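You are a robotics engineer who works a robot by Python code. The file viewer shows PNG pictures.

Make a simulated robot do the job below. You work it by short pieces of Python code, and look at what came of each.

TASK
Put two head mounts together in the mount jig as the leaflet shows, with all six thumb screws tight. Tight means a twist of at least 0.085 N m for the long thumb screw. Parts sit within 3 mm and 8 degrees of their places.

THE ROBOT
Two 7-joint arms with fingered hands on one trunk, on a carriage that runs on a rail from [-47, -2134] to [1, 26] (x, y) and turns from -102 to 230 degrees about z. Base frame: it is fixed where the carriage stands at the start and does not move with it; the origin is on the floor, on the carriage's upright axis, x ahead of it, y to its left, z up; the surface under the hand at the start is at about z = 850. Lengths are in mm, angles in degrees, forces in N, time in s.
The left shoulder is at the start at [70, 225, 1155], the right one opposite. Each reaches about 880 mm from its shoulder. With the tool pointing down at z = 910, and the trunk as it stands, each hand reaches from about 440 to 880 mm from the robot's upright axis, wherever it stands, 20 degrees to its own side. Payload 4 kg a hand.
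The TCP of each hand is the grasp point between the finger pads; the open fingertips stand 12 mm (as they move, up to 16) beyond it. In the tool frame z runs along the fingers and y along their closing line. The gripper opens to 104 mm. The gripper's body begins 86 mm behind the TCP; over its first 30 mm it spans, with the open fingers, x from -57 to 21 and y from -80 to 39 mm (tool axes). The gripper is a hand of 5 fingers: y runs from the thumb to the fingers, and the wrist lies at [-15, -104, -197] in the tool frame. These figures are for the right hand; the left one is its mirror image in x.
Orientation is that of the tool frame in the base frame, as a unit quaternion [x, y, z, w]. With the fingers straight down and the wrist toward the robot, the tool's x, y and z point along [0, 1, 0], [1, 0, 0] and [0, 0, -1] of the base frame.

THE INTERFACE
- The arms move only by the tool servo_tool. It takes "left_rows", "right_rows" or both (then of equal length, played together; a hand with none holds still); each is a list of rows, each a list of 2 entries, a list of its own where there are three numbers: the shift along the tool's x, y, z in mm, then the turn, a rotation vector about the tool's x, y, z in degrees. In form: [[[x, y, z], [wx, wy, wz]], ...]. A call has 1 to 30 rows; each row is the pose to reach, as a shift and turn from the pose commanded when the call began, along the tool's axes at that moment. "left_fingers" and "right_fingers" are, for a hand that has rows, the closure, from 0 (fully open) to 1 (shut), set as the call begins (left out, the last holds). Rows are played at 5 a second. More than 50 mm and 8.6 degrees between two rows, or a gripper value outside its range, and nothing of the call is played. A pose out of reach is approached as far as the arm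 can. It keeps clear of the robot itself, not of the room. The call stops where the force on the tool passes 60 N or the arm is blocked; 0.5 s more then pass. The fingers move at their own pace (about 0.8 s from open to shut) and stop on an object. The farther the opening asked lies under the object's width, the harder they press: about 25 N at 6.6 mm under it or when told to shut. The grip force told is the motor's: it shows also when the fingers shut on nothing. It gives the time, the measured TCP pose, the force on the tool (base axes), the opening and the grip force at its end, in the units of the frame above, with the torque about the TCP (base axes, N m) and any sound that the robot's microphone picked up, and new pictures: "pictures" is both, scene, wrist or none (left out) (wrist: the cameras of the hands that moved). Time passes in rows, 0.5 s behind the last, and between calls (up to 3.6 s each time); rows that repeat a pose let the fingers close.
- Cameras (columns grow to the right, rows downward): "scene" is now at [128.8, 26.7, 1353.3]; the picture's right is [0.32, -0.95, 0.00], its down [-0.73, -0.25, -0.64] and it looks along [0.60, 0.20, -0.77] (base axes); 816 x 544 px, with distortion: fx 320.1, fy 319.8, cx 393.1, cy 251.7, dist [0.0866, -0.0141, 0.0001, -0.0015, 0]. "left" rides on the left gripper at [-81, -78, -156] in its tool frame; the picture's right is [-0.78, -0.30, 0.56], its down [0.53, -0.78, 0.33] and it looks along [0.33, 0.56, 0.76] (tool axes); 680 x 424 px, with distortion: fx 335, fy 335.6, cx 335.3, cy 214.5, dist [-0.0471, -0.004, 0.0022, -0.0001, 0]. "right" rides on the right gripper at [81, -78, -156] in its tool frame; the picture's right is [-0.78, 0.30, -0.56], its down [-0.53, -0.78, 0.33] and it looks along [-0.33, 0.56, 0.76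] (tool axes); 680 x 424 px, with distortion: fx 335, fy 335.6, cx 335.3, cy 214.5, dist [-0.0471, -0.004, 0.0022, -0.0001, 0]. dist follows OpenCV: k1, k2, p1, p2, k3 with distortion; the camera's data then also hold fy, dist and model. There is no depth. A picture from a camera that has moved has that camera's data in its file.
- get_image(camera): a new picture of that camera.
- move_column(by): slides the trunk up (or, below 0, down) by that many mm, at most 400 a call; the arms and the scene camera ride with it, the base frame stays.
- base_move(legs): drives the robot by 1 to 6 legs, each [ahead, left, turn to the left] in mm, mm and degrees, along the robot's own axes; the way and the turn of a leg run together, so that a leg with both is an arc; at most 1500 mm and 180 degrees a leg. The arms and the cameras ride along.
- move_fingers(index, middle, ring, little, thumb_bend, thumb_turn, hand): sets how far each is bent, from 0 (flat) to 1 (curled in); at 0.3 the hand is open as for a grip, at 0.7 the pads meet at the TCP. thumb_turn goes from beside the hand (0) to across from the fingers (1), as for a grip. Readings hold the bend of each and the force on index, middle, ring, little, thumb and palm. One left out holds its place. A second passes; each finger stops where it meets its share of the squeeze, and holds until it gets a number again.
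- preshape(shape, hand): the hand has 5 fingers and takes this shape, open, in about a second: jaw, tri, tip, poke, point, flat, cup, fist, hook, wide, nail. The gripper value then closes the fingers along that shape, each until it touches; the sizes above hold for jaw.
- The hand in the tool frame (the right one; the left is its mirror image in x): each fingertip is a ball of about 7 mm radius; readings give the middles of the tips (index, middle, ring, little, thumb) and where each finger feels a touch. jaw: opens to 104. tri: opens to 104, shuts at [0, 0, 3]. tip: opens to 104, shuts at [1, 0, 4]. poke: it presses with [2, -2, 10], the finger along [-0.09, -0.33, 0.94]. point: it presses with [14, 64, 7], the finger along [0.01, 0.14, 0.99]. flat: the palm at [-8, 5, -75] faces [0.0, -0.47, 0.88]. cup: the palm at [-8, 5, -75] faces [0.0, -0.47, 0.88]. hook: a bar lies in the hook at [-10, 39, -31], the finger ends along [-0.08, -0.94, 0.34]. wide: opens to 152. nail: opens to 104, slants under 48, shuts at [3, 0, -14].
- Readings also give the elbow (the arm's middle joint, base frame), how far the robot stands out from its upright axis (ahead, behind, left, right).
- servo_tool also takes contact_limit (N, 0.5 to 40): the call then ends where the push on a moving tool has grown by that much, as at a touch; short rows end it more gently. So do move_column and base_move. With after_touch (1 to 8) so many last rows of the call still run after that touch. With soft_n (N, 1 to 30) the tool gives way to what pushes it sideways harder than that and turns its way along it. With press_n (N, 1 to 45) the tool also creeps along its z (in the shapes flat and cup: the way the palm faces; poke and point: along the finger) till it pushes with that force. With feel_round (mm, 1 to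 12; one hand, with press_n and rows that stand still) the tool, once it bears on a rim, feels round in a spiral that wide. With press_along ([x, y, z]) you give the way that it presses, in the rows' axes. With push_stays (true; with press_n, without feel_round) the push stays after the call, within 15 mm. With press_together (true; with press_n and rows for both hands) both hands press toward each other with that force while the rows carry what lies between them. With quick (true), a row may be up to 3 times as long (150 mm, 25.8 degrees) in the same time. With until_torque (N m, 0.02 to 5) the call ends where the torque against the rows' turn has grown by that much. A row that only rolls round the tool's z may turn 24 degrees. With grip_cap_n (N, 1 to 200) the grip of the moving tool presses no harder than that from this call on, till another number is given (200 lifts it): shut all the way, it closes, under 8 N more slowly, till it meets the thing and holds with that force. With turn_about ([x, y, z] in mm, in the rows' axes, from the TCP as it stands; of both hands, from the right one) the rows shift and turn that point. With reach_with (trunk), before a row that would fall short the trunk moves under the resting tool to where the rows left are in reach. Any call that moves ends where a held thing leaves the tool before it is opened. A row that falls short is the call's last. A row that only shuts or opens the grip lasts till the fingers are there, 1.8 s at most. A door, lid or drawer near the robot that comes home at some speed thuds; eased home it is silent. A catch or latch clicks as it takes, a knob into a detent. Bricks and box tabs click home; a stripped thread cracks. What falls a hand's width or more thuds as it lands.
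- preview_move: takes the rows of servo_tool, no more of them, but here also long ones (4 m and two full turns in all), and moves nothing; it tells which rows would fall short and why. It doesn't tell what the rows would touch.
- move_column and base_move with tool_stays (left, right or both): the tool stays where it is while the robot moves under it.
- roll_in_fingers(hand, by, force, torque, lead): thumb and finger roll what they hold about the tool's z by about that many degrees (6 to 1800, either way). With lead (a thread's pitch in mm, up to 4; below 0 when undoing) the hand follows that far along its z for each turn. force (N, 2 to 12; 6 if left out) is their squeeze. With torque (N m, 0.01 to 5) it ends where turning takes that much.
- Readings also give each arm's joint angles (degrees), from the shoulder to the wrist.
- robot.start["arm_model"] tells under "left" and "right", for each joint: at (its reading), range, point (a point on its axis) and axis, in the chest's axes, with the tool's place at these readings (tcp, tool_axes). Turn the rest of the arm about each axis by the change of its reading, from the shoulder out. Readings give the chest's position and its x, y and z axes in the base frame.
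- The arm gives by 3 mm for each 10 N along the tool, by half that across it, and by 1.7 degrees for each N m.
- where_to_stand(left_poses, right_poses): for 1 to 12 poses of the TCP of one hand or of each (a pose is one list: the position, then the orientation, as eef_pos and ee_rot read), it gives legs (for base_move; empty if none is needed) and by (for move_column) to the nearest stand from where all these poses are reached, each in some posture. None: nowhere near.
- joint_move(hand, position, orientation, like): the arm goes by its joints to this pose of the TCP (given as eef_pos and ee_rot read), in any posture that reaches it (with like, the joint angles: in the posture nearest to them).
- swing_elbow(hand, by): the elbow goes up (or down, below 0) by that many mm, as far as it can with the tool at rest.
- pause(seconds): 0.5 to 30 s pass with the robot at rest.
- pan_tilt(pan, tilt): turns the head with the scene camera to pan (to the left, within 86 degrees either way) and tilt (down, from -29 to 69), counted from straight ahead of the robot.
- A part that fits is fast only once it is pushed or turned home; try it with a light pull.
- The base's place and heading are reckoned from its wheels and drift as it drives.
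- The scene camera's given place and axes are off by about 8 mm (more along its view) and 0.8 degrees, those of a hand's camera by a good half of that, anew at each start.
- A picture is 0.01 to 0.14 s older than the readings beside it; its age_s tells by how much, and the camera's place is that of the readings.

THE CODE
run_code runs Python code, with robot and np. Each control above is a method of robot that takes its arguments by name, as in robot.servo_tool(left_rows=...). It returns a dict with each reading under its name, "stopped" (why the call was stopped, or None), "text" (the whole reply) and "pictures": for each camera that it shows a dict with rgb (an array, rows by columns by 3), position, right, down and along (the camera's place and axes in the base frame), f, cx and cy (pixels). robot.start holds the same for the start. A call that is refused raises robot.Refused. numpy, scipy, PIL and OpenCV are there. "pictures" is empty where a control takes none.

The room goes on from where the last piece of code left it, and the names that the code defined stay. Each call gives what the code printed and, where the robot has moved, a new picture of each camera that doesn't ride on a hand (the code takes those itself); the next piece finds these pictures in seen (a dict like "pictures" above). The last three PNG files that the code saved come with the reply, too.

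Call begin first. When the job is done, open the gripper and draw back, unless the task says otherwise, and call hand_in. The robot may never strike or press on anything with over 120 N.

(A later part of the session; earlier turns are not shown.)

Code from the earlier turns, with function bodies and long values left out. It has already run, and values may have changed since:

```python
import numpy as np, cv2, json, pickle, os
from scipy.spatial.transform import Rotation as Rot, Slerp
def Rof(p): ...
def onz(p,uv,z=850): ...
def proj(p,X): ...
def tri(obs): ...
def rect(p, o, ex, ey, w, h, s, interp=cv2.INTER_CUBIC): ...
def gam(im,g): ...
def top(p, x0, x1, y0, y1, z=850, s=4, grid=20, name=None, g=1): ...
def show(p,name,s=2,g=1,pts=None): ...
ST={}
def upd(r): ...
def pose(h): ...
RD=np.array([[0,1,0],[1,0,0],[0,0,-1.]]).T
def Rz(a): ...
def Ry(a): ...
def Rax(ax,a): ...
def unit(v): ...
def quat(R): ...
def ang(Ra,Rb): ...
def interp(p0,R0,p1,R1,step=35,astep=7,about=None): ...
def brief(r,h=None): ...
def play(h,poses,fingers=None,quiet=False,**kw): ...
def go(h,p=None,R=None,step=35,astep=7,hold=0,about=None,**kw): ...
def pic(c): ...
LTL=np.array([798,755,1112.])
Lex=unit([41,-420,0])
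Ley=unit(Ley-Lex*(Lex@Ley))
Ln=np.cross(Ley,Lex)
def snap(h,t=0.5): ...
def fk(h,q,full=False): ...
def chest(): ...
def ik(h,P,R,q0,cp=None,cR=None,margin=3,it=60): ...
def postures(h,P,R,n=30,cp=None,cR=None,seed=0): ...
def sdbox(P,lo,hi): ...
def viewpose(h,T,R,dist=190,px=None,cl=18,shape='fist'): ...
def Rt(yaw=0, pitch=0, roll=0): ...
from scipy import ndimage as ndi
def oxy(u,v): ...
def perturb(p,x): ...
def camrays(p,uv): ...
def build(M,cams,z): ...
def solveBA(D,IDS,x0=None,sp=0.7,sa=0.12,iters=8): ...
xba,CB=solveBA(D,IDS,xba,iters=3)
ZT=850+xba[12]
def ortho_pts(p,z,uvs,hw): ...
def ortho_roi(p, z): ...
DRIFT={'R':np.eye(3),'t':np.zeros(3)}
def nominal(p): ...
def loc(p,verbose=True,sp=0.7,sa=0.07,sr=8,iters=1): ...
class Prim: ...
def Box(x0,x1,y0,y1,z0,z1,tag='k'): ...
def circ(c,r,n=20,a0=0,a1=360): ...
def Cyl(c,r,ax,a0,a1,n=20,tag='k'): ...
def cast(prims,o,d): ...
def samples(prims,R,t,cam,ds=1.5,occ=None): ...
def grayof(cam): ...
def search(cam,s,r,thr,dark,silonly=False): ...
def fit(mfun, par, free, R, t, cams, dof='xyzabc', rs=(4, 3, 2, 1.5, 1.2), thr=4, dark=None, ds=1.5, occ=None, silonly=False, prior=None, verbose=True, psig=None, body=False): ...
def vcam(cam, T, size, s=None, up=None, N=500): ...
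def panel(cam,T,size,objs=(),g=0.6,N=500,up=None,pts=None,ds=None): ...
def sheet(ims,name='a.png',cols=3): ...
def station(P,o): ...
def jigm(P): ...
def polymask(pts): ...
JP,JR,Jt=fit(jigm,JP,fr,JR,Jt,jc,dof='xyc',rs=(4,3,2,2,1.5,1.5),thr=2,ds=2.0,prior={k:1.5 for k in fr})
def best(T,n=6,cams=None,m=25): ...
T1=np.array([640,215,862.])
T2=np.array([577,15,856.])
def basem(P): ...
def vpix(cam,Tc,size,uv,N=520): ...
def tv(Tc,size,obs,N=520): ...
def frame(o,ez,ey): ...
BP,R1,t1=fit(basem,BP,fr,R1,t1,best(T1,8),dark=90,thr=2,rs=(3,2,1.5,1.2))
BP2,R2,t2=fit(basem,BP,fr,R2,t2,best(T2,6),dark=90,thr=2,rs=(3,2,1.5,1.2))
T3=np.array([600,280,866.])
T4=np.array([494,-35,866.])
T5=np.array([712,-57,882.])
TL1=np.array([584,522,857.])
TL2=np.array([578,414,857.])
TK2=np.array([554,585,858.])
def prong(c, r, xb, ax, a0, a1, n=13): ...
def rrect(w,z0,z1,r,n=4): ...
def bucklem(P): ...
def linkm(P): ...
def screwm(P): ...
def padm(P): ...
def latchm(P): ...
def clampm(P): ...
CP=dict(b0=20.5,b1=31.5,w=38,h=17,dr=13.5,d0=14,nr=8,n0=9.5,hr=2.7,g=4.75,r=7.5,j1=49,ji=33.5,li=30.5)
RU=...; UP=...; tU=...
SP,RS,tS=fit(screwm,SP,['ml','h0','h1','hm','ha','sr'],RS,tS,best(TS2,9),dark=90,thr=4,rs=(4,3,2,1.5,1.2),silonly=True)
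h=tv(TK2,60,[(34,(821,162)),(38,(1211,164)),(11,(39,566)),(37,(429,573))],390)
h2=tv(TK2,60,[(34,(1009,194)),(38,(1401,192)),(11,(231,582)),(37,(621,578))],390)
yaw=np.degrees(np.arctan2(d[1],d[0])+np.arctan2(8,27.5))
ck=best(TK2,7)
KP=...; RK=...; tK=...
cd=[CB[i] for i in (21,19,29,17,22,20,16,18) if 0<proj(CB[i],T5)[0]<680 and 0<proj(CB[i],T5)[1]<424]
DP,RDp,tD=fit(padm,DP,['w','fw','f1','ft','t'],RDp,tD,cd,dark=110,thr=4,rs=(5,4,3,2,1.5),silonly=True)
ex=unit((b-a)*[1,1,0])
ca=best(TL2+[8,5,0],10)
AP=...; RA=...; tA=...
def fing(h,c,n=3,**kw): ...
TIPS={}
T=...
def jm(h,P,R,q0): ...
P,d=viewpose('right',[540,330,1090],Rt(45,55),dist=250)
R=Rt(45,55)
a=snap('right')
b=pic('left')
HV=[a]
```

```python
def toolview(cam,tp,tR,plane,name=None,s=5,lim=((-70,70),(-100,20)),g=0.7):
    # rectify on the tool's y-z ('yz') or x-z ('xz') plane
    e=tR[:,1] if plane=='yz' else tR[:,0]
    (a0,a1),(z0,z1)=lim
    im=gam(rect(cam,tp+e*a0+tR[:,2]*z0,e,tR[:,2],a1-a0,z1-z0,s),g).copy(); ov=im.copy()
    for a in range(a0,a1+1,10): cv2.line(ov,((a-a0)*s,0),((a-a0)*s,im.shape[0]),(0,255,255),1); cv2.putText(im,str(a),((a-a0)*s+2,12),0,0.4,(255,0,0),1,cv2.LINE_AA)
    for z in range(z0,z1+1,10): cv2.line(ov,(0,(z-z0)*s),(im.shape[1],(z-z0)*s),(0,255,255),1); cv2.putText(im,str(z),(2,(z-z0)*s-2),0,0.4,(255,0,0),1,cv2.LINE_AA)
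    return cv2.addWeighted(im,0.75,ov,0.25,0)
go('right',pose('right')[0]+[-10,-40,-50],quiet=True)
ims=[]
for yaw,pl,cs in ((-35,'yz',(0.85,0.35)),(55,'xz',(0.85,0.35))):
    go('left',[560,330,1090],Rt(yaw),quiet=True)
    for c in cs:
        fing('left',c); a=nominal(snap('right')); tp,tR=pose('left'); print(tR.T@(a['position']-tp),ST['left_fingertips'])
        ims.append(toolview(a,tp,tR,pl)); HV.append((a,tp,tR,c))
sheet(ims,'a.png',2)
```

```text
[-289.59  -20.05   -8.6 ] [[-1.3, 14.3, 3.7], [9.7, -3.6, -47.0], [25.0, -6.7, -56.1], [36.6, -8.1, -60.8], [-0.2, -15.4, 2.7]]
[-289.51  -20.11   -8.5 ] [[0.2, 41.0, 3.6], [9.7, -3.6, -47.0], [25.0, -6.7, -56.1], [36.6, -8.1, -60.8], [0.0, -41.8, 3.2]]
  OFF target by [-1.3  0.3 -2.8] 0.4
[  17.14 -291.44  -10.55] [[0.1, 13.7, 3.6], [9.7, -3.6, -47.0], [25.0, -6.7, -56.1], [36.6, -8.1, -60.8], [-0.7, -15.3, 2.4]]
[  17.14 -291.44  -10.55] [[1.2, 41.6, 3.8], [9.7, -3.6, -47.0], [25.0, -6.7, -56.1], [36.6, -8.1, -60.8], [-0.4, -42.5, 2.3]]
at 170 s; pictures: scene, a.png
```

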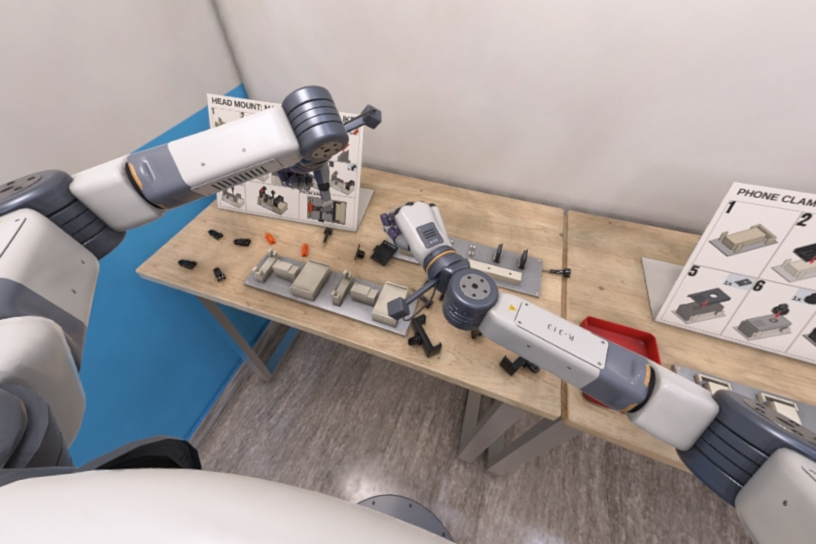

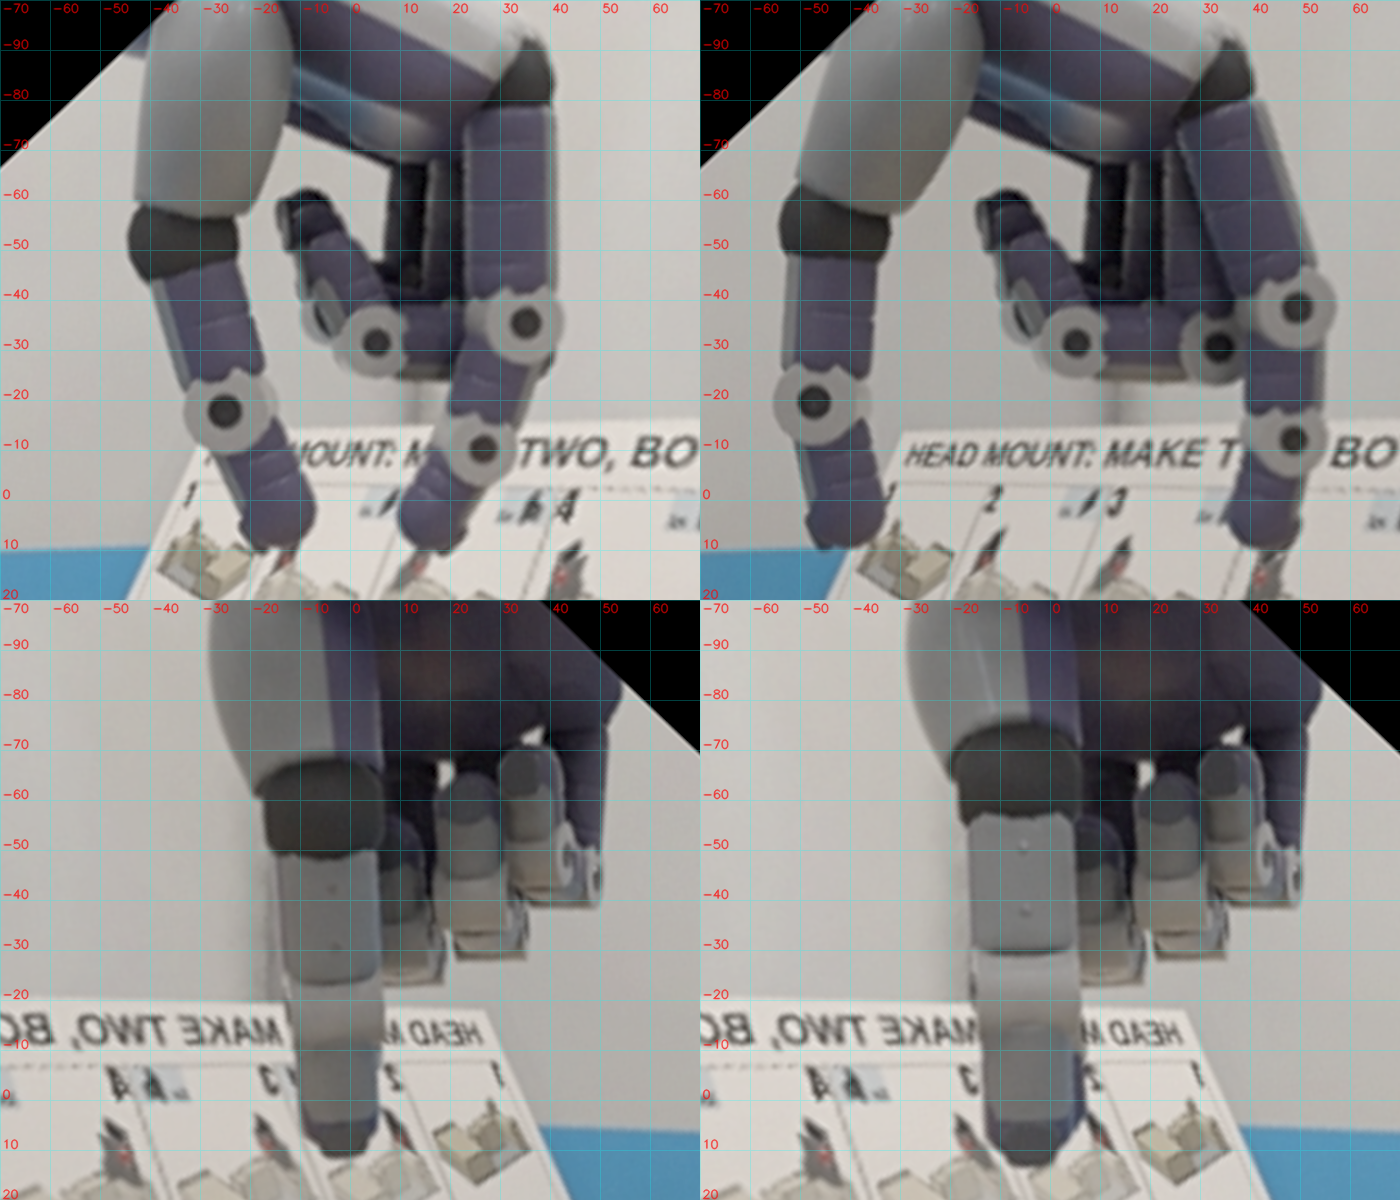

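```python
BP.update(t=3,W=32,H=50,tw=10,TH=57,si=25,so=28.5,s0=5,s1=45,wi=15,ro=18,ri=12,lx=5,rx=7,r0=8,r1=41,bx=5,b1=10.5,Wi=18.6,Ro=21.5,Ri=16.4,Lx=4,Rx=6,R0=4.5,R1=40.5,Bx=4.5,B1=6.5)
KP.update(e=7.7,b0=8.6,b1=19.2,bw=7.4,bh=7.4,r=7.3,g=4.6,L=27.6,nr=5.4,nz=11,hr=2.55)
UP.update(e=7.7,r=7.3,t=3,hx=14.5,nr=5.4,nz=11,hr=2.55,w=14.4,z0=15.2,z1=22.7)
AP.update(z3=10.8,z1=2.5); DP.update(w=18.1,h=39,t=1.8,fw=15,f0=2,f1=37,ft=8)
MOD={'base':(basem,BP),'buckle':(bucklem,UP),'link':(linkm,KP),'screw':(screwm,SP),'pad':(padm,DP),'latch':(latchm,AP),'clamp':(clampm,CP)}
def prims(n): f,P=MOD[n.rstrip('0123456789')]; return f(P)
W={}
def wfit(n,R,t,cams,dof='xyzabc',rs=(4,3,2,1.5,1.2),free=(),store=True,**kw):
    k=n.rstrip('0123456789'); f,P=MOD[k]
    kw.setdefault('dark',None if k=='latch' else 110 if k=='pad' else 90); kw.setdefault('silonly',True); kw.setdefault('thr',4)
    print(n,end=' ')
    Q,R,t=fit(f,P,list(free),R,t,cams,dof=dof,rs=rs,**kw); P.update(Q)
    if store: W[n]=(R,t)
    return R,t
def silsearch(n,R,t,cams,dxy=12,dyaw=24,step=3,ys=8,about=(0,0,0)):
    # coarse search by darkness inside the outline and brightness outside
    pr=prims(n); best_=(-1e9,); k=n.rstrip('0123456789'); about=np.array(about,float)
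    for dy in np.arange(-dyaw,dyaw+1,ys):
        Rr=Rz(dy)@R; t_=t+R@about-Rr@about; S=[]
        for c in cams:
            s=samples(pr,Rr,t_,c,2.5); m=s['sil']&(s['tag']!='m')
            if m.sum()<5: continue
            g=grayof(c); g=np.minimum(g[...,2] if k=='latch' else g.mean(2),130); S.append((c,s['X'][m]@Rr.T+t_,s['n'][m],g))
        for dx in np.arange(-dxy,dxy+.1,step):
            for dyy in np.arange(-dxy,dxy+.1,step):
                sc=0
                for c,X,nn,g in S:
                    uv=proj(c,X+[dx,dyy,0]); a=uv+3*nn; b=uv-3*nn
                    sc+=(ndi.map_coordinates(g,a.T[::-1],order=1,mode='nearest')-ndi.map_coordinates(g,b.T[::-1],order=1,mode='nearest')).mean()
                if sc>best_[0]: best_=(sc,Rr,t_+[dx,dyy,0])
    return best_[1],best_[2]
wfit('base1',R1@Rz(180),t1-R1[:,0]*1.0,best(T1,8)); wfit('base2',R2@Rz(180),t2-R2[:,0]*1.0,best(T2,6))
wfit('buckle1',RU,tU,best(T3,11))
R,t=silsearch('buckle2',Rz(-98)@Ry(14),np.array([494,-42,863.]),best(T4,3)); wfit('buckle2',R,t,best(T4,5))
wfit('latch1',RA,tA,ca,dof='xyc'); R,t=silsearch('latch2',Rz(-32),np.array([592,533,ZT]),best(TL1,3)); wfit('latch2',R,t,best(TL1,6),dof='xyc')
for n,c,yaw in (('link1',(449,583),-122),('link2',(455,675),-90),('link3',(556,595),-77),('link4',(560,680),-110)):
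    Tc=np.array([*c,858.]); R=Rz(yaw); cs=best(Tc,5,m=10); R,t=silsearch(n,R,Tc-R@[14,0,0]+[0,0,-0.1],cs[:3],about=(14,0,0)); wfit(n,R,t,cs,dof='xyc')
wfit('pad1',RDp,tD+[0,0,1],cd[:3]); T6=np.array([712,-122,882.]); R,t=silsearch('pad2',W['pad1'][0],W['pad1'][1]+[-1,-62,0],best(T6,3,m=5),dyaw=0,dxy=6,step=2); wfit('pad2',R,t,best(T6,3,m=5))
def screwR(tipdir,tilt=8.6):
    z=np.array([-np.cos(np.radians(tipdir))*np.cos(np.radians(tilt)),-np.sin(np.radians(tipdir))*np.cos(np.radians(tilt)),np.sin(np.radians(tilt))])
    x=unit(np.array([0,0,1.])-z*z[2]); return np.array([x,np.cross(z,x),z]).T
W['screw1']=(RS,tS)
for n,c,yaw,z in (('screw2',(592,-100),32,855.2),('screw3',(578,78),165,855.2),('screw4',(545,102),57,864),('screw5',(703,135),110,863),('screw6',(712,-180),97,855.2)):
    R=screwR(yaw,8.6 if n!='screw4' else -5); t=np.array([*c,z]); cs=best(t+R[:,2]*20,6,m=10); R,t=silsearch(n,R,t,cs[:2],about=(0,0,20),dxy=15); wfit(n,R,t,cs,rs=(5,4,3,2,1.5,1.2))
sheet([panel(best(W[n][1]+W[n][0]@np.mean([p.V.mean(0) for p in prims(n)],0),1,m=10)[0],W[n][1]+W[n][0]@np.mean([p.V.mean(0) for p in prims(n)],0),85,[(prims(n),*W[n])],g=0.5,N=260) for n in W],'a.png',6)
```

```text
base1 fit n=4629 good=0.28 rms=0.21 t=[630.65 197.43 865.78] eul=[-106.    75.7  -35.7] sd=[0.07 0.04 0.12 0.19 0.16 0.1 ]
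base2 fit n=3556 good=0.22 rms=0.19 t=[578.78  48.35 859.13] eul=[-116.3   88.9  146.7] sd=[0.08 0.05 0.11 0.19 0.12 0.12]
buckle1 fit n=2276 good=0.44 rms=0.20 t=[615.73 274.94 863.22] eul=[ -0.5  14.5 -81.8] sd=[0.06 0.04 0.07 0.14 0.28 0.19]
buckle2 fit n=366 good=0.41 rms=0.19 t=[495.77 -50.26 863.11] eul=[ -0.4  15.7 -75. ] sd=[0.15 0.06 0.2  0.26 0.66 0.45]
latch1 fit n=2126 good=0.29 rms=0.18 t=[588.22 427.51 850.54] eul=[  0.    0.  -63.1] sd=[0.07 0.05 0.2 ]
latch2 fit n=1487 good=0.25 rms=0.17 t=[596.07 535.52 850.54] eul=[  0.    0.  -35.1] sd=[0.08 0.09 0.27]
link1 fit n=657 good=0.33 rms=0.23 t=[459.7  594.68 857.9 ] eul=[   0.     0.  -126.8] sd=[0.07 0.07 0.22]
link2 fit n=451 good=0.26 rms=0.23 t=[454.92 689.69 857.9 ] eul=[  0.    0.  -90.1] sd=[0.16 0.11 0.42]
link3 fit n=1184 good=0.33 rms=0.24 t=[555.61 608.45 857.9 ] eul=[  0.    0.  -76.6] sd=[0.08 0.06 0.22]
link4 fit n=1133 good=0.31 rms=0.24 t=[564.75 692.07 857.9 ] eul=[   0.     0.  -105.9] sd=[0.09 0.08 0.26]
pad1 fit n=663 good=0.37 rms=0.16 t=[715.79 -64.77 862.7 ] eul=[ -0.2  -3.  -91.4] sd=[0.32 0.14 0.17 0.28 0.73 0.23]
pad2 fit n=373 good=0.36 rms=0.15 t=[ 712.37 -124.11  864.  ] eul=[  1.1  -2.8 -90.5] sd=[0.85 0.16 0.41 0.31 2.4  0.36]
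screw2 fit n=408 good=0.64 rms=0.19 t=[ 588.82 -109.57  855.49] eul=[-40.  -80.3  67.6] sd=[0.14 0.09 0.18 2.3  1.19 0.32]
screw3 fit n=902 good=0.47 rms=0.21 t=[572.12  94.97 855.24] eul=[ -5.8 -81.5 166.9] sd=[0.09 0.06 0.1  1.44 0.53 0.26]
screw4 fit n=868 good=0.54 rms=0.24 t=[542.29 104.63 868.87] eul=[ 173.5  -78.  -105.7] sd=[0.07 0.06 0.11 0.89 1.72 0.48]
screw5 fit n=884 good=0.47 rms=0.20 t=[705.26 146.1  863.75] eul=[ -4.5 -82.  103.2] sd=[0.14 0.09 0.22 0.42 2.06 0.34]
screw6 fit n=609 good=0.50 rms=0.20 t=[ 719.53 -189.41  855.22] eul=[ -7.1 -82.7 104.6] sd=[0.21 0.13 0.24 0.57 3.28 0.48]
at 170 s; pictures: a.png
```

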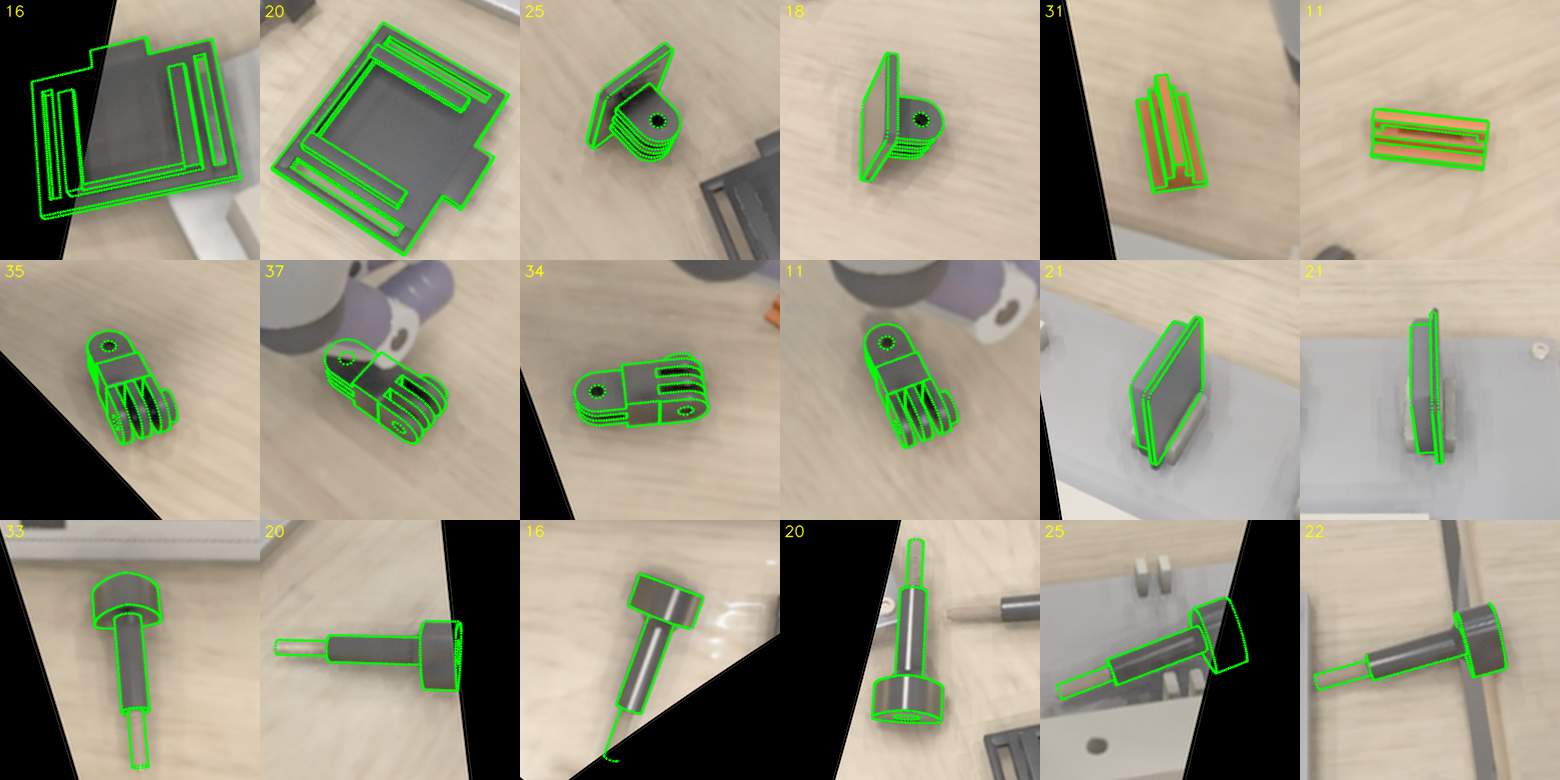

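```python
h,e=tri([(CB[17],(70,329)),(CB[18],proj(CB[18],onz(CB[17],(70,329),872)))]); 
h2=onz(CB[17],(70,329),872); h1=onz(CB[19],(57,179),872); print(h1,h2)
a=onz(CB[19],(118,106),885); b=onz(CB[19],(93,257),885); d=b-a; yaw1=np.degrees(np.arctan2(d[1],d[0]))+90; print(a,b,yaw1,np.linalg.norm(d))
c1=[CB[i] for i in (19,29,27,28,18,32) ]; c2=[CB[i] for i in (17,18,19)]
R,t=silsearch('clamp1',Rz(yaw1),h1-[0,0,4.6],c1[:1],dxy=4,step=2,dyaw=4,ys=2); wfit('clamp1',R,t,c1[:3],dof='xyzc',free=['b0','b1','w','h','j1','dr','d0','n0'],rs=(5,4,3,2,1.5,1.2))
R,t=silsearch('clamp2',Rz(58),h2-[0,0,4.6],c2,dxy=4,step=2,dyaw=8,ys=2); wfit('clamp2',R,t,c2,dof='xyzc',free=['b0','b1','w','h','j1','dr','d0','n0'],rs=(5,4,3,2,1.5,1.2))
print('rack')
T('bar top near-left',(25,proj(CB[25],onz(CB[24],(232,236),878))),(24,(232,236)))
T('hole1',(24,(263,266)),(16,(438,295)),(14,(583,20)),(27,(350,141)))
T('hole2',(24,(296,338)),(16,(494,235)))
T('hole5',(16,(664,43)),(19,(415,138)))
T('plate far-left screw',(24,(299,180)),(14,(446,42)),(27,(343,72)))
T('plate far-right screw',(21,(255,235)),(17,(305,30)))
T('plate near-right screw',(21,(181,382)),(17,(255,90)))
T('bar near-right',(21,(117,324)),(17,(221,26)))
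sheet([panel(c,W['clamp1'][1]+W['clamp1'][0]@[20,0,0],110,[(prims('clamp1'),*W['clamp1'])],g=0.45,N=390) for c in c1[:2]]+[panel(c,W['clamp2'][1]+W['clamp2'][0]@[20,0,0],110,[(prims('clamp2'),*W['clamp2'])],g=0.45,N=390) for c in c2[:2]],'a.png',4)
top(CB[16],620,780,-60,240,z=868,s=4,name='b.png')
```

```text
[422.46  84.51 872.  ] [ 447.39 -159.85  872.  ]
[464.51  96.11 885.  ] [406.91  43.6  885.  ] -47.647499560367265 77.94771719037593
clamp1 fit n=771 good=0.42 rms=0.20 t=[422.19  83.96 869.53] eul=[  0.    0.  -47.9] sd=[0.11 0.14 0.19 0.08]
   b0=19.16(0.15) b1=31.92(0.17) w=39.34(0.11) h=17.68(0.16) j1=49.97(0.16) dr=13.66(0.17) d0=12.11(0.21) n0=8.70(0.39)
clamp2 fit n=1133 good=0.31 rms=0.19 t=[ 447.34 -159.71  869.52] eul=[ 0.   0.  57.7] sd=[0.08 0.12 0.13 0.08]
   b0=19.35(0.15) b1=31.78(0.15) w=38.77(0.08) h=18.21(0.16) j1=49.62(0.15) dr=13.63(0.19) d0=12.44(0.24) n0=8.42(0.54)
rack
Traceback (most recent call last):
  File "code34", line 9, in <module>
    T('bar top near-left',(25,proj(CB[25],onz(CB[24],(232,236),878))),(24,(232,236)))
    ~^^^^^^^^^^^^^^^^^^^^^^^^^^^^^^^^^^^^^^^^^^^^^^^^^^^^^^^^^^^^^^^^^^^^^^^^^^^^^^^^
TypeError: 'list' object is not callable
at 170 s; pictures: none, as the robot has not moved
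```

```python
def TT(name,*o):
    X,e=tri([(CB[i] if not isinstance(i,dict) else i,uv) for i,uv in o]); print(name,X.round(1),np.round(e,1)); return X
h1=TT('hole1',(24,(263,266)),(16,(438,295)),(14,(583,20)),(27,(350,141)))
TT('hole2',(24,(296,338)),(16,(494,235)))
h5=TT('hole5',(16,(664,43)),(19,(415,138)))
TT('plate far-left screw',(24,(299,180)),(14,(446,42)),(27,(343,72)))
TT('plate far-right screw',(21,(255,235)),(17,(305,30)))
TT('plate near-right screw',(21,(181,382)),(17,(255,90)))
TT('bar near-right',(21,(117,324)),(17,(221,26)))
sheet([panel(c,W['clamp1'][1]+W['clamp1'][0]@[20,0,0],110,[(prims('clamp1'),*W['clamp1'])],g=0.45,N=390) for c in c1[:2]]+[panel(c,W['clamp2'][1]+W['clamp2'][0]@[20,0,0],110,[(prims('clamp2'),*W['clamp2'])],g=0.45,N=390) for c in c2[:2]],'a.png',4)
top(CB[16],620,780,-60,240,z=868,s=4,name='b.png');
```

```text
hole1 [664.9 155.8 879.5] [0.2 0.4 0.4 0.2]
hole2 [663.1 105.9 880.8] [0. 0.]
hole5 [660.  -43.4 880.7] [0. 0.]
plate far-left screw [753.4 221.8 858.3] [0.8 0.2 0.7]
plate far-right screw [ 745.4 -163.3  858.2] [0.4 0.3]
plate near-right screw [ 638.6 -161.1  859.5] [0.2 0.1]
bar near-right [ 646.1 -118.5  881.1] [1.7 1.1]
at 170 s; pictures: a.png, b.png
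```

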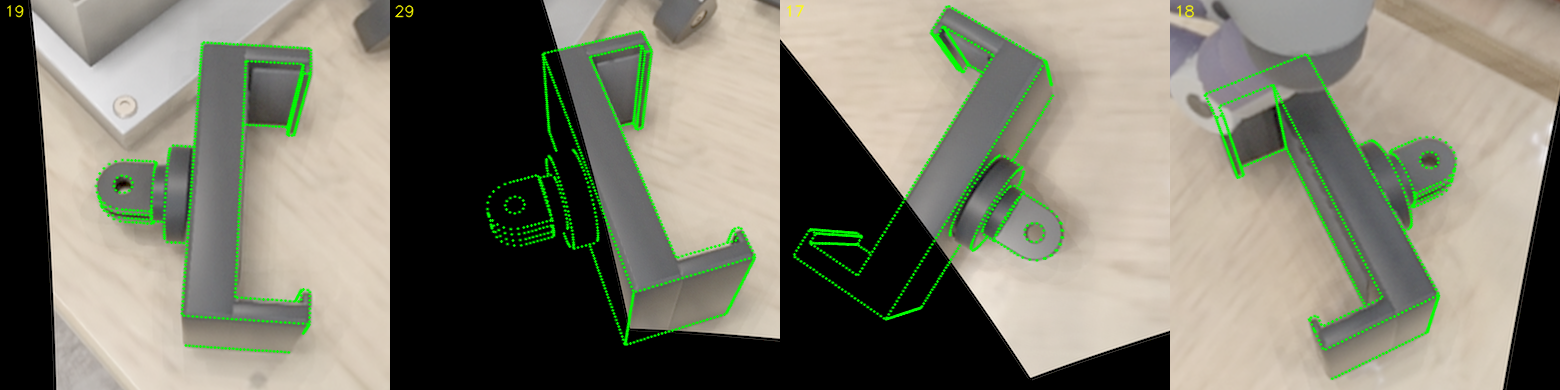

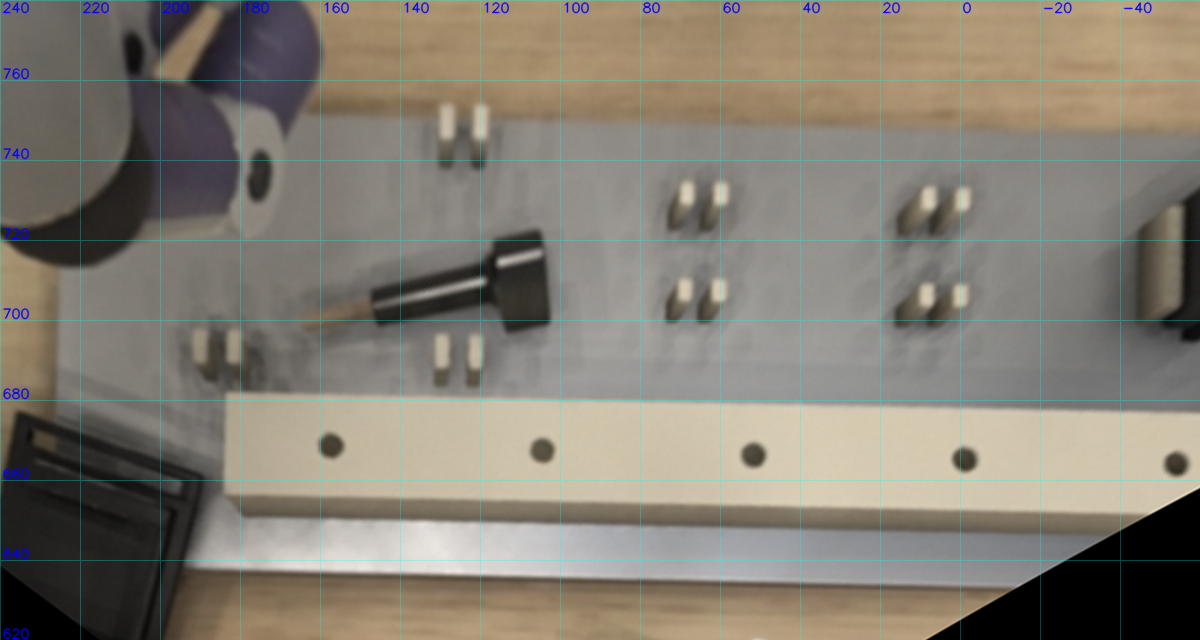

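```python
CP.update(b0=19.3,b1=31.8,w=39,h=18.7,j1=49.8,dr=13.6,d0=12.3,n0=8.6,r=7.3,g=4.6,hr=2.55,ji=34,li=31)
lib10 = r'''
KR=Rz(-91.3); Kt=np.array([664.6,155.9,ZT])
def rackm():
    L=[Box(-70,324,-30,95,0,8,'p'),Box(-25,275,-12,12,8,30,'j')]
    for x,ys,d in ((-30,(25,81),4.5),(30,(25,81),4.5),(90,(42,66),3),(150,(42,66),3)):
        for y in ys:
            for s in (1,-1): L.append(Box(x+s*4-1.7,x+s*4+1.7,y-d,y+d,8,21,'j'))
    for x in (216,276):
        for s in (1,-1): L.append(Box(x+s*7-2,x+s*7+2,41,69,8,16,'j'))
    return L
def fixed():
    return {'jig':(jigm(JP),JR,Jt),'rack':(rackm(),KR,Kt),'table':([Box(-900,1300,-268,330,-32,0)],KR,Kt),
      'leaf':([Box(0,420,0,300,-100,0)],np.array([Lex,Ley,Ln]).T,LTL),'wall':([Box(955,2000,-2000,2000,0,3000)],np.eye(3),np.zeros(3)),
      'tray':([Box(400,650,-440,-235,850,885)],np.eye(3),np.zeros(3)),'leaf2':([Box(610,850,-900,-385,850,1120)],np.eye(3),np.zeros(3))}
FIX=fixed()
def hand_spheres(h,opening,shape='tip'):
    # left-hand coordinates, mirrored for the right
    u=(opening-15)/53.
    def m(a,b): return np.array(a,float)*(1-u)+np.array(b,float)*u
    ti=m((0,14.5,3.6),(0,41.3,3.6)); tt=m((0,-15,2.7),(0,-42,2.7))
    dip=m((-1.5,25.5,-10),(-1.5,47.5,-12)); pip=m((-4,34,-35.5),(-4,48,-38.5)); ip=m((-2,-26,-18),(-2,-48,-19.5)); mcp=m((-5,-34.5,-52),(-5,-44,-54))
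    C=[(ti,dip,7,7.8,'index'),(dip,pip,7.8,8.3,'index2'),(pip,(-8,31,-84),8.3,10,'index3'),(tt,ip,7.5,9.3,'thumb'),(ip,mcp,9.3,11.5,'thumb2'),(mcp,(-11,-25,-95),13,18,'thumb3'),
       ((10,33,-31),(10,4,-31.5),8.5,8.5,'mid'),((10,4,-31.5),(9.5,-4,-47),8.5,7,'mid'),((10,33,-31),(10,32,-82),8.5,10,'mid'),
       ((28,30,-36),(26,2,-36),8.5,8.5,'ring'),((26,2,-36),(25,-7,-55),8.5,7,'ring'),((28,30,-36),(28,28,-82),8.5,10,'ring'),((44,20,-47),(39,-3,-47),8.5,8.5,'little'),((44,20,-47),(45,22,-82),8.5,11,'little'),
       ((-5,22,-90),(40,18,-90),18,18,'palm'),((-3,-12,-105),(36,-12,-105),22,22,'palm'),((15,-45,-125),(15,-75,-160),36,40,'wrist'),((15,-104,-197),(15,-104,-197),58,58,'wrist'),((-86,-83,-168),(-86,-83,-168),27,27,'cam'),((-80,-83,-168),(-10,-80,-165),9,9,'cam')]
    if shape=='fist': C=C[6:]+[((-6,33,-40),(-6,0,-42),9,9,'index'),((-6,33,-40),(-8,31,-84),9,10,'index'),((-20,18,-19),(-18,-15,-30),8,10,'thumb'),((-18,-15,-30),(-12,-35,-60),10,14,'thumb'),((-12,-35,-60),(-11,-25,-95),14,18,'thumb3')]
    P=[];Rr=[];Nm=[]
    for a,b,r0,r1,n in C:
        a=np.array(a,float); b=np.array(b,float); k=max(1,int(np.linalg.norm(b-a)/(0.6*r0))+1)
        for t in np.linspace(0,1,k+1): P.append(a+(b-a)*t); Rr.append(r0+(r1-r0)*t); Nm.append(n)
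    P=np.array(P)
    if h=='right': P[:,0]*=-1
    return P,np.array(Rr),np.array(Nm)
def pdist(pr,X):
    # distance of points to one prism
    a=X[:,pr.ax]; da=np.maximum(pr.V[0,pr.ax]-a,a-pr.V[pr.n,pr.ax]); Q=X[:,pr.o]; A=pr.poly; E=np.roll(A,-1,0)-A
    N,D=pr.planes(); ins=(X@N[:pr.n].T-D[:pr.n]).max(1)
    d=Q[:,None,:]-A[None]; t=np.clip((d*E).sum(2)/((E*E).sum(1)+1e-12),0,1); dp=np.linalg.norm(d-t[...,None]*E,axis=2).min(1); dp=np.where(ins<0,ins,dp)
    return np.hypot(np.maximum(da,0),np.maximum(dp,0))+np.minimum(np.maximum(da,dp),0)
PC={}
def objs(skip=()):
    O={k:v for k,v in FIX.items() if k not in skip}
    for n,(R,t) in W.items():
        if n in skip: continue
        k=n.rstrip('0123456789'); key=(k,tuple(MOD[k][1].values()))
        if key not in PC: PC[key]=prims(n)
        O[n]=(PC[key],R,t)
    return O
def clearance(X,r,nm,skip=(),lim=25):
    out=[]
    for n,(pr,R,t) in objs(skip).items():
        L=(X-t)@R; V=np.concatenate([p.V for p in pr]); m=sdbox(L,V.min(0),V.max(0))-r<lim
        if not m.any(): continue
        d=np.min([pdist(p,L[m]) for p in pr if p.tag!='hole'],0)-r[m]
        for f in set(nm[m]): out.append((round(float(d[nm[m]==f].min()),1),str(f),n))
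    return sorted(o for o in out if o[0]<lim)
def hclear(h,P,R,opening,skip=(),shape='tip',lim=25,held=None):
    S,r,nm=hand_spheres(h,opening,shape)
    if held is not None:
        n,Rh,th=held; V=np.concatenate([p.V for p in prims(n) if p.tag!='hole'])[::2]@Rh.T+th; S=np.r_[S,V]; r=np.r_[r,np.zeros(len(V))]; nm=np.r_[nm,['held']*len(V)]; skip=tuple(skip)+(n,)
    return clearance(P+S@R.T,r,nm,skip,lim)
def armpts(h,q,cp=None,cR=None):
    if cp is None: cp,cR=chest()
    if cR is None: cR=np.eye(3)
    pts=fk(h,q,True)[2]@cR.T+cp; t=np.linspace(0,1,7)[:,None]
    X=np.r_[pts[1]+(pts[3]-pts[1])*t,pts[3]+(pts[5]-pts[3])*t]; r=np.r_[np.full(6,55),68,68,np.full(6,50)]
    return X,r,np.array(['upper']*7+['fore']*7)
def J2W(x,y,z,st='B'): return Jt+JR@np.array([x-(JP['D'] if st=='A' else 0),y,z],float)
def grasp(h,c,ydir,zdir):
    # tool pose with the middle of the two fingertip balls at c
    z=unit(zdir); y=np.array(ydir,float); y=unit(y); z=unit(z-y*(z@y)); R=np.array([np.cross(y,z),y,z]).T
    return np.array(c,float)-R@[0,-0.3,3.15],R
def reach(h,P,R,dz=(0,),q0=None,n=12):
    for d in dz:
        cp=chest()[0]+[0,0,d]; o=postures(h,P,R,n,cp,chest()[1]); o=[x for x in o if x[0][5]<0 and x[0][1]<100]
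        print('   dz',d,[(x[0].round().astype(int).tolist(),round(x[1]),x[2].round().astype(int).tolist()) for x in o[:2]])
'''
open('lib10.py','w').write(lib10); exec(lib10)
Rb,tb=W['base2']
for tilt in (35,40,45):
    a=np.radians(tilt); P,R=grasp('left',tb+Rb@[0,0,40],-Rb[:,1] if Rb[0,1]<0 else Rb[:,1],-Rb[:,2]*np.sin(a)+Rb[:,0]*np.cos(a))
    print(tilt,P,hclear('left',P,R,76)[:7])
    if tilt==40: reach('left',P,R,(0,-100,-200))
    Rh=R.T@Rb; th=R.T@(tb-P)
    for st in 'AB':
        R2_=JR@Rh.T; P2=J2W(0.5,0,35.5,st)-R2_@th; print('  place',st,P2,R2_[:,2],hclear('left',P2,R2_,76,skip=('base2',))[:4])
        if tilt==40: reach('left',P2,R2_,(0,-100))
print('horizontal screw')
for h in ('left','right'):
  for st in 'AB':
    for roll in (0,45,90,135,180,-135,-90,-45):
        P,R=grasp(h,J2W(44.8,-45,61.5,st),Rax(JR[:,1],roll)@[0,0,1.],JR[:,1])
        print(h,st,roll,hclear(h,P,R,30)[:2]); reach(h,P,R,(-100,),n=6)
```

```text
35 [574.03   6.79 861.36] [(0.1, 'index', 'table'), (1.9, 'thumb', 'table'), (3.5, 'index', 'rack'), (5.5, 'index2', 'rack'), (6.3, 'thumb', 'base2'), (6.6, 'index', 'base2'), (11.3, 'index2', 'table')]
  place A [495.88 472.4  927.85] [-0.02 -0.82 -0.57] [(13.6, 'thumb', 'jig'), (13.7, 'index', 'jig'), (24.4, 'index2', 'jig')]
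  place B [491.44 272.54 927.85] [-0.02 -0.82 -0.57] [(13.6, 'thumb', 'jig'), (13.7, 'index', 'jig'), (17.2, 'little', 'jig'), (22.0, 'ring', 'jig')]
40 [574.     6.58 861.19] [(0.2, 'index', 'table'), (1.9, 'thumb', 'table'), (3.4, 'index', 'rack'), (4.8, 'index2', 'rack'), (6.3, 'thumb', 'base2'), (6.6, 'index', 'base2'), (10.4, 'index2', 'table')]
   dz 0 [([45, -4, -77, 64, -8, -93, 46], 19, [313, 183, 1078]), ([30, -11, -50, 64, -36, -86, 29], 12, [246, 143, 1033])]
   dz -100 [([59, 1, -84, 78, 9, -105, 48], 10, [364, 209, 1042]), ([31, -14, -43, 78, -39, -96, 15], 9, [248, 130, 939])]
   dz -200 [([83, 2, -97, 85, 37, -107, 59], 8, [407, 216, 1069]), ([38, -16, -41, 85, -38, -106, 5], 7, [279, 117, 866])]
  place A [495.88 472.24 928.07] [-0.02 -0.77 -0.64] [(13.6, 'index', 'jig'), (13.6, 'thumb', 'jig')]
   dz 0 [([7, 51, 3, 61, 111, -69, -25], 46, [116, 491, 1106]), ([77, 24, 131, 61, -58, -100, -81], 15, [363, 379, 1233])]
   dz -100 [([2, 61, 7, 74, 116, -68, -13], 47, [95, 524, 1052]), ([98, 26, 132, 74, -76, -98, -83], 15, [369, 385, 1242])]
  place B [491.44 272.37 928.07] [-0.02 -0.77 -0.64] [(13.6, 'index', 'jig'), (13.6, 'thumb', 'jig'), (23.0, 'little', 'jig')]
   dz 0 [([4, 62, -27, 97, 113, -29, -3], 47, [98, 519, 1145]), ([76, 71, -123, 97, -147, -18, -82], 17, [191, 540, 1271])]
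   dz -100 [([14, 77, -35, 108, 118, -24, 8], 36, [107, 554, 1134]), ([104, -3, 137, 108, -61, -96, -94], 10, [404, 218, 1279])]
45 [573.97   6.38 861.  ] [(0.2, 'index', 'table'), (1.8, 'thumb', 'table'), (3.1, 'index', 'rack'), (4.1, 'index2', 'rack'), (5.0, 'cam', 'clamp2'), (6.3, 'thumb', 'base2'), (6.6, 'index', 'base2')]
  place A [495.87 472.05 928.27] [-0.02 -0.71 -0.71] [(13.6, 'index', 'jig'), (13.6, 'thumb', 'jig')]
  place B [491.44 272.19 928.27] [-0.02 -0.71 -0.71] [(13.6, 'index', 'jig'), (13.6, 'thumb', 'jig')]
horizontal screw
left A 0 [(13.2, 'thumb3', 'table'), (13.3, 'thumb', 'jig')]
   dz -100 [([28, -17, 95, 90, 99, -99, -105], 6, [223, 146, 919])]
left A 45 [(16.1, 'thumb', 'jig'), (20.1, 'thumb3', 'table')]
   dz -100 [([7, -3, 66, 89, 108, -95, -140], 20, [119, 224, 876])]
left A 90 [(13.5, 'thumb', 'jig'), (17.5, 'index', 'jig')]
   dz -100 [([-7, 9, 51, 99, 101, -87, -168], 4, [44, 295, 881])]
left A 135 [(18.9, 'index', 'jig'), (18.9, 'index2', 'jig')]
   dz -100 []
left A 180 [(11.0, 'index', 'jig'), (11.0, 'index2', 'jig')]
   dz -100 [([-49, 58, 21, 128, 23, -33, -140], 16, [-47, 518, 1085])]
left A -135 [(7.9, 'little', 'table'), (11.8, 'ring', 'table')]
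   dz -100 [([-31, 69, -13, 129, -25, -65, -131], 15, [23, 541, 1096]), ([-24, 6, 22, 129, -2, -44, 146], 15, [-53, 266, 898])]
left A -90 [(9.3, 'little', 'table'), (13.6, 'index', 'jig')]
   dz -100 [([-20, -13, 29, 118, -46, -6, 135], 10, [-27, 160, 893]), ([73, -20, 144, 118, 53, -89, -38], 3, [375, 119, 1105])]
left A -45 [(19.7, 'thumb', 'jig'), (21.8, 'thumb2', 'jig')]
   dz -100 [([56, -19, 131, 102, 76, -100, -72], 4, [332, 126, 1020])]
left B 0 [(13.1, 'thumb3', 'table'), (13.3, 'thumb', 'jig')]
   dz -100 []
left B 45 [(16.1, 'thumb', 'jig'), (20.1, 'thumb3', 'table')]
   dz -100 [([-18, -16, 31, 109, 115, -68, -158], 7, [-16, 138, 895])]
left B 90 [(13.5, 'thumb', 'jig'), (17.5, 'index', 'jig')]
   dz -100 [([-24, -1, 22, 122, 92, -58, -169], 3, [-53, 228, 895])]
left B 135 [(18.9, 'index', 'jig'), (18.9, 'index2', 'jig')]
   dz -100 [([-29, 32, 1, 135, 40, -38, -141], 9, [-52, 403, 949])]
left B 180 [(11.0, 'index', 'jig'), (11.0, 'index2', 'jig')]
   dz -100 [([-14, 40, -25, 140, -10, -67, -131], 4, [23, 438, 952]), ([77, 58, -129, 140, -11, -79, -69], 4, [255, 504, 1156])]
left B -135 [(7.8, 'little', 'table'), (11.8, 'ring', 'table')]
   dz -100 [([-4, 35, -45, 132, -43, -89, -155], 12, [64, 408, 926]), ([-29, -14, -9, 132, -48, -46, 162], 9, [-72, 137, 916])]
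left B -90 [(9.3, 'little', 'table'), (13.6, 'index', 'jig')]
   dz -100 []
left B -45 [(19.7, 'thumb', 'jig'), (21.8, 'thumb2', 'jig')]
   dz -100 []
right A 0 [(13.2, 'thumb3', 'table'), (13.3, 'thumb', 'jig')]
   dz -100 []
right A 45 [(16.1, 'thumb', 'jig'), (22.7, 'thumb2', 'jig')]
   dz -100 []
right A 90 [(9.3, 'little', 'table'), (13.5, 'thumb', 'jig')]
   dz -100 []
right A 135 [(7.9, 'little', 'table'), (11.8, 'ring', 'table')]
   dz -100 []
right A 180 [(11.0, 'index', 'jig'), (11.0, 'index2', 'jig')]
   dz -100 []
right A -135 [(16.3, 'index', 'jig'), (18.7, 'index2', 'jig')]
   dz -100 []
right A -90 [(13.4, 'index', 'jig'), (17.5, 'index2', 'jig')]
   dz -100 []
right A -45 [(20.1, 'thumb3', 'table'), (20.2, 'thumb', 'jig')]
   dz -100 []
right B 0 [(13.1, 'thumb3', 'table'), (13.3, 'thumb', 'jig')]
   dz -100 []
right B 45 [(16.1, 'thumb', 'jig'), (22.7, 'thumb2', 'jig')]
   dz -100 []
right B 90 [(9.3, 'little', 'table'), (13.5, 'thumb', 'jig')]
   dz -100 []
right B 135 [(7.8, 'little', 'table'), (11.8, 'ring', 'table')]
   dz -100 []
right B 180 [(11.0, 'index', 'jig'), (11.0, 'index2', 'jig')]
   dz -100 []
right B -135 [(16.3, 'index', 'jig'), (18.7, 'index2', 'jig')]
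   dz -100 [([16, -14, -71, 93, -37, -66, -78], 9, [163, -127, 900])]
right B -90 [(13.4, 'index', 'jig'), (17.5, 'index2', 'jig')]
   dz -100 [([-7, -15, -53, 92, -71, -17, -36], 8, [42, -120, 890])]
right B -45 [(20.1, 'thumb3', 'table'), (20.2, 'thumb', 'jig')]
   dz -100 [([1, -14, -58, 75, -140, -43, 76], 9, [84, -129, 886])]
at 170 s; pictures: none, as the robot has not moved
```

```python
lib11 = r'''
HELD={'left':None,'right':None}
def opening_cmd(o): return float(np.clip(1-o/104.,0,1))
def fing(h,c,n=3,**kw):
    return upd(robot.servo_tool(**{h+'_rows':[[[0,0,0],[0,0,0]]]*n,h+'_fingers':c},**kw))
def setopen(h,o,**kw):
    r=fing(h,opening_cmd(o),2,**kw); return r
def shape(h,s): return upd(robot.preshape(shape=s,hand=h))
def tpose(h):
    p,R=pose(h); return DRIFT['R']@p+DRIFT['t'],DRIFT['R']@R
def tobase(P,R): return DRIFT['R'].T@(np.array(P,float)-DRIFT['t']),DRIFT['R'].T@R
def other(h): return 'left' if h=='right' else 'right'
def shp(h): return 'fist' if ST[h+'_shape']=='fist' else 'tip'
def opn(h): return ST[h+'_opening'] if shp(h)=='tip' else 20
def checkpath(h,wps,skip=(),opening=None,start=None,verbose=True):
    p0,R0=start or tpose(h); q=np.array(ST[h+'_joint angles']); worst=[]; mm=99; o=other(h)
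    So,ro,_=hand_spheres(o,opn(o),shp(o)); po,Ro=tpose(o); Xo,r2,_=armpts(o,ST[o+'_joint angles']); Xo=np.r_[po+So@Ro.T,Xo@DRIFT['R'].T+DRIFT['t']]; ro=np.r_[ro,r2]
    op=opn(h) if opening is None else opening; S,r,nm=hand_spheres(h,op,shp(h)); fail=None
    for P,R in wps:
        for p,Rr in interp(p0,R0,P,R,14,6):
            worst+=hclear(h,p,Rr,op,skip,shp(h),lim=12,held=HELD[h])[:3]
            q,e,a,m=ik(h,*tobase(p,Rr),q,it=14,margin=1); mm=min(mm,m)
            if (e>2 or a>1) and fail is None: fail=(p.round(),q.round())
            X,ra,na=armpts(h,q); X=X@DRIFT['R'].T+DRIFT['t']; worst+=clearance(X,ra,na,lim=12)[:1]
            X=np.r_[p+S@Rr.T,X]; ra=np.r_[r,ra]; d=(np.linalg.norm(X[:,None]-Xo[None],axis=2)-ra[:,None]-ro[None]).min()
            if d<15: worst.append((round(float(d),1),'arm','other arm'))
        p0,R0=np.array(P,float),R
    bw={}
    for w in worst: bw[w[1:]]=min(bw.get(w[1:],99),w[0])
    worst=sorted((v,)+k for k,v in bw.items())
    if verbose: print('  path: near',worst[:5],'margin',round(mm),'q',q.round().astype(int).tolist(),'IKFAIL %s'%(fail,) if fail else '')
    return (worst[0][0] if worst else 12),fail
def move(h,wps,need=4,skip=(),step=30,astep=7,force=False,**kw):
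    if isinstance(wps,tuple): wps=[wps]
    p0,R0=tpose(h); ww=[]
    for P,R in wps: p0=p0 if P is None else np.array(P,float); R0=R0 if R is None else R; ww.append((p0,R0))
    c,fail=checkpath(h,ww,skip)
    if (c<need or fail) and not force: raise RuntimeError('path not clear')
    p0,R0=pose(h); ps=[]
    for P,R in ww: P,R=tobase(P,R); ps+=interp(p0,R0,P,R,step,astep); p0,R0=P,R
    r=play(h,ps+[ps[-1]],quiet=True,**kw); p1,R1=pose(h)
    if r['stopped']: raise RuntimeError('stopped: '+str(r['stopped']))
    if np.linalg.norm(p1-p0)>6 or ang(R1,R0)>2:
        brief(r,h); raise RuntimeError('fell short by %s %.1f q=%s'%((p1-p0).round(1),ang(R1,R0),ST[h+'_joint angles']))
    return r
def over(h,P,R,z=1000,**kw):
    p0,R0=tpose(h); P=np.array(P,float)
    return move(h,[(np.r_[p0[:2],max(z,p0[2])],R0),(np.r_[P[:2],max(z,P[2])],R),(P,R)],**kw)
def handmask(cam,extra=2.0):
    m=np.zeros(cam['rgb'].shape[:2],np.uint8); st=cam['st']
    for h in ('left','right'):
        sh='fist' if st[h+'_shape']=='fist' else 'tip'
        S,r,nm=hand_spheres(h,st[h+'_opening'] if sh=='tip' else 20,sh)
        if h==cam['cam']: p,R=cam['tp'],cam['tR']; k=(nm!='cam')&(nm!='wrist'); S,r=S[k],r[k]
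        else: p=DRIFT['R']@st[h+'_eef_pos']+DRIFT['t']; R=DRIFT['R']@Rot.from_quat(st[h+'_ee_rot']).as_matrix()
        X=p+S@R.T; uv=proj(cam,X); Xc=(X-cam['position'])@Rof(cam)
        for q,xc,rr in zip(uv,Xc,r):
            if xc[2]>20 and q[0]>-5000: cv2.circle(m,(int(q[0]),int(q[1])),int((rr+extra)*335/xc[2]*(np.linalg.norm(xc)/xc[2])**0.5+0.5),1,-1)
    return m>0
def look(h,t=0.5,verbose=True,**kw):
    p=snap(h,t) if t else pic(h)
    c=loc(p,verbose,**kw); c['mask']=handmask(c,1.0); LOOKS[c['id']]=c; return c
LOOKS={}
def nudge(h,d=(0,0,0),dR=None,about=None,n=None,step=4,hold=1,quiet=True,**kw):
    # shift (map axes) and turn (about a map point) from the commanded pose
    p0,R0=tpose(h); d=np.array(d,float); dR=np.eye(3) if dR is None else dR; c=p0 if about is None else np.array(about,float)
    rv=Rot.from_matrix(dR).as_rotvec(); n=n or max(1,int(np.ceil(max(np.linalg.norm(d)/step,np.degrees(np.linalg.norm(rv))/4))))
    ps=[]
    for i in range(1,n+1):
        Q=Rot.from_rotvec(rv*i/n).as_matrix(); ps.append(tobase(c+Q@(p0-c)+d*i/n,Q@R0))
    return play(h,ps+[ps[-1]]*hold,quiet=quiet,**kw)
def servo_to(h,P,R,tol=0.3,atol=0.3,iters=4,c=None,step=8,**kw):
    for k in range(iters):
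        if c is None: c=look(h,verbose=False)
        d=np.array(P,float)-c['tp']; dR=R@c['tR'].T; a=ang(c['tR'],R)
        print('   servo',c['id'],'n',c['nloc'],'err',d.round(2),round(a,2))
        if np.linalg.norm(d)<tol and a<atol: return c
        r=nudge(h,d,dR,step=step,**kw); c=None
        if r['stopped']: break
    c=look(h,verbose=False); print('   servo end',c['id'],(np.array(P)-c['tp']).round(2),round(ang(c['tR'],R),2)); return c
def centre(n,pose_=None):
    R,t=pose_ or W[n]; V=np.concatenate([p.V for p in prims(n)]); return t+R@((V.min(0)+V.max(0))/2)
def pan(c,n,size=90,more=(),N=500,g=0.55,T=None,pose_=None,**kw):
    pz=pose_ or W[n]
    return panel(c,centre(n,pz) if T is None else T,size,[(prims(n),*pz)]+[(FIX[m] if m in FIX else (prims(m),*W[m])) for m in more],g=g,N=N,**kw)
'''
open('lib11.py','w').write(lib11); exec(lib11)
move('right',[([520,100,1100],Rt(30,40)),([520,-330,1120],Rt(0,10))])
setopen('left',75)
Rb,tb=W['base2']; a=np.radians(40)
GP,GR=grasp('left',tb+Rb@[0,0,40],-Rb[:,1] if Rb[0,1]<0 else Rb[:,1],-Rb[:,2]*np.sin(a)+Rb[:,0]*np.cos(a))
move('left',[([575,150,1020],Rt(0,0,15)),(GP+[0,0,90],GR),(GP+[0,0,45],GR)])
c=look('left'); print(ST['left_joint angles'],ST['left_opening'])
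show(c,'a.png',pts=proj(c,c['tp']+np.array(ST['left_fingertips'])[[0,4]]@c['tR'].T))
```

```text
path: near [] margin 10 q [52, 79, -52, 126, 49, -63, 52] 
  path: near [] margin 9 q [66, -2, -102, 71, 23, -96, 62] 
loc 45 left n 224 d [-0.29  0.08  0.74  0.02 -0.07 -0.01] sd 0.14 tcp [573.47   8.48 908.62]
[64.3, -0.6, -98.8, 72.0, 20.2, -96.8, 60.1] 76.7
at 179 s; pictures: scene, a.png
```

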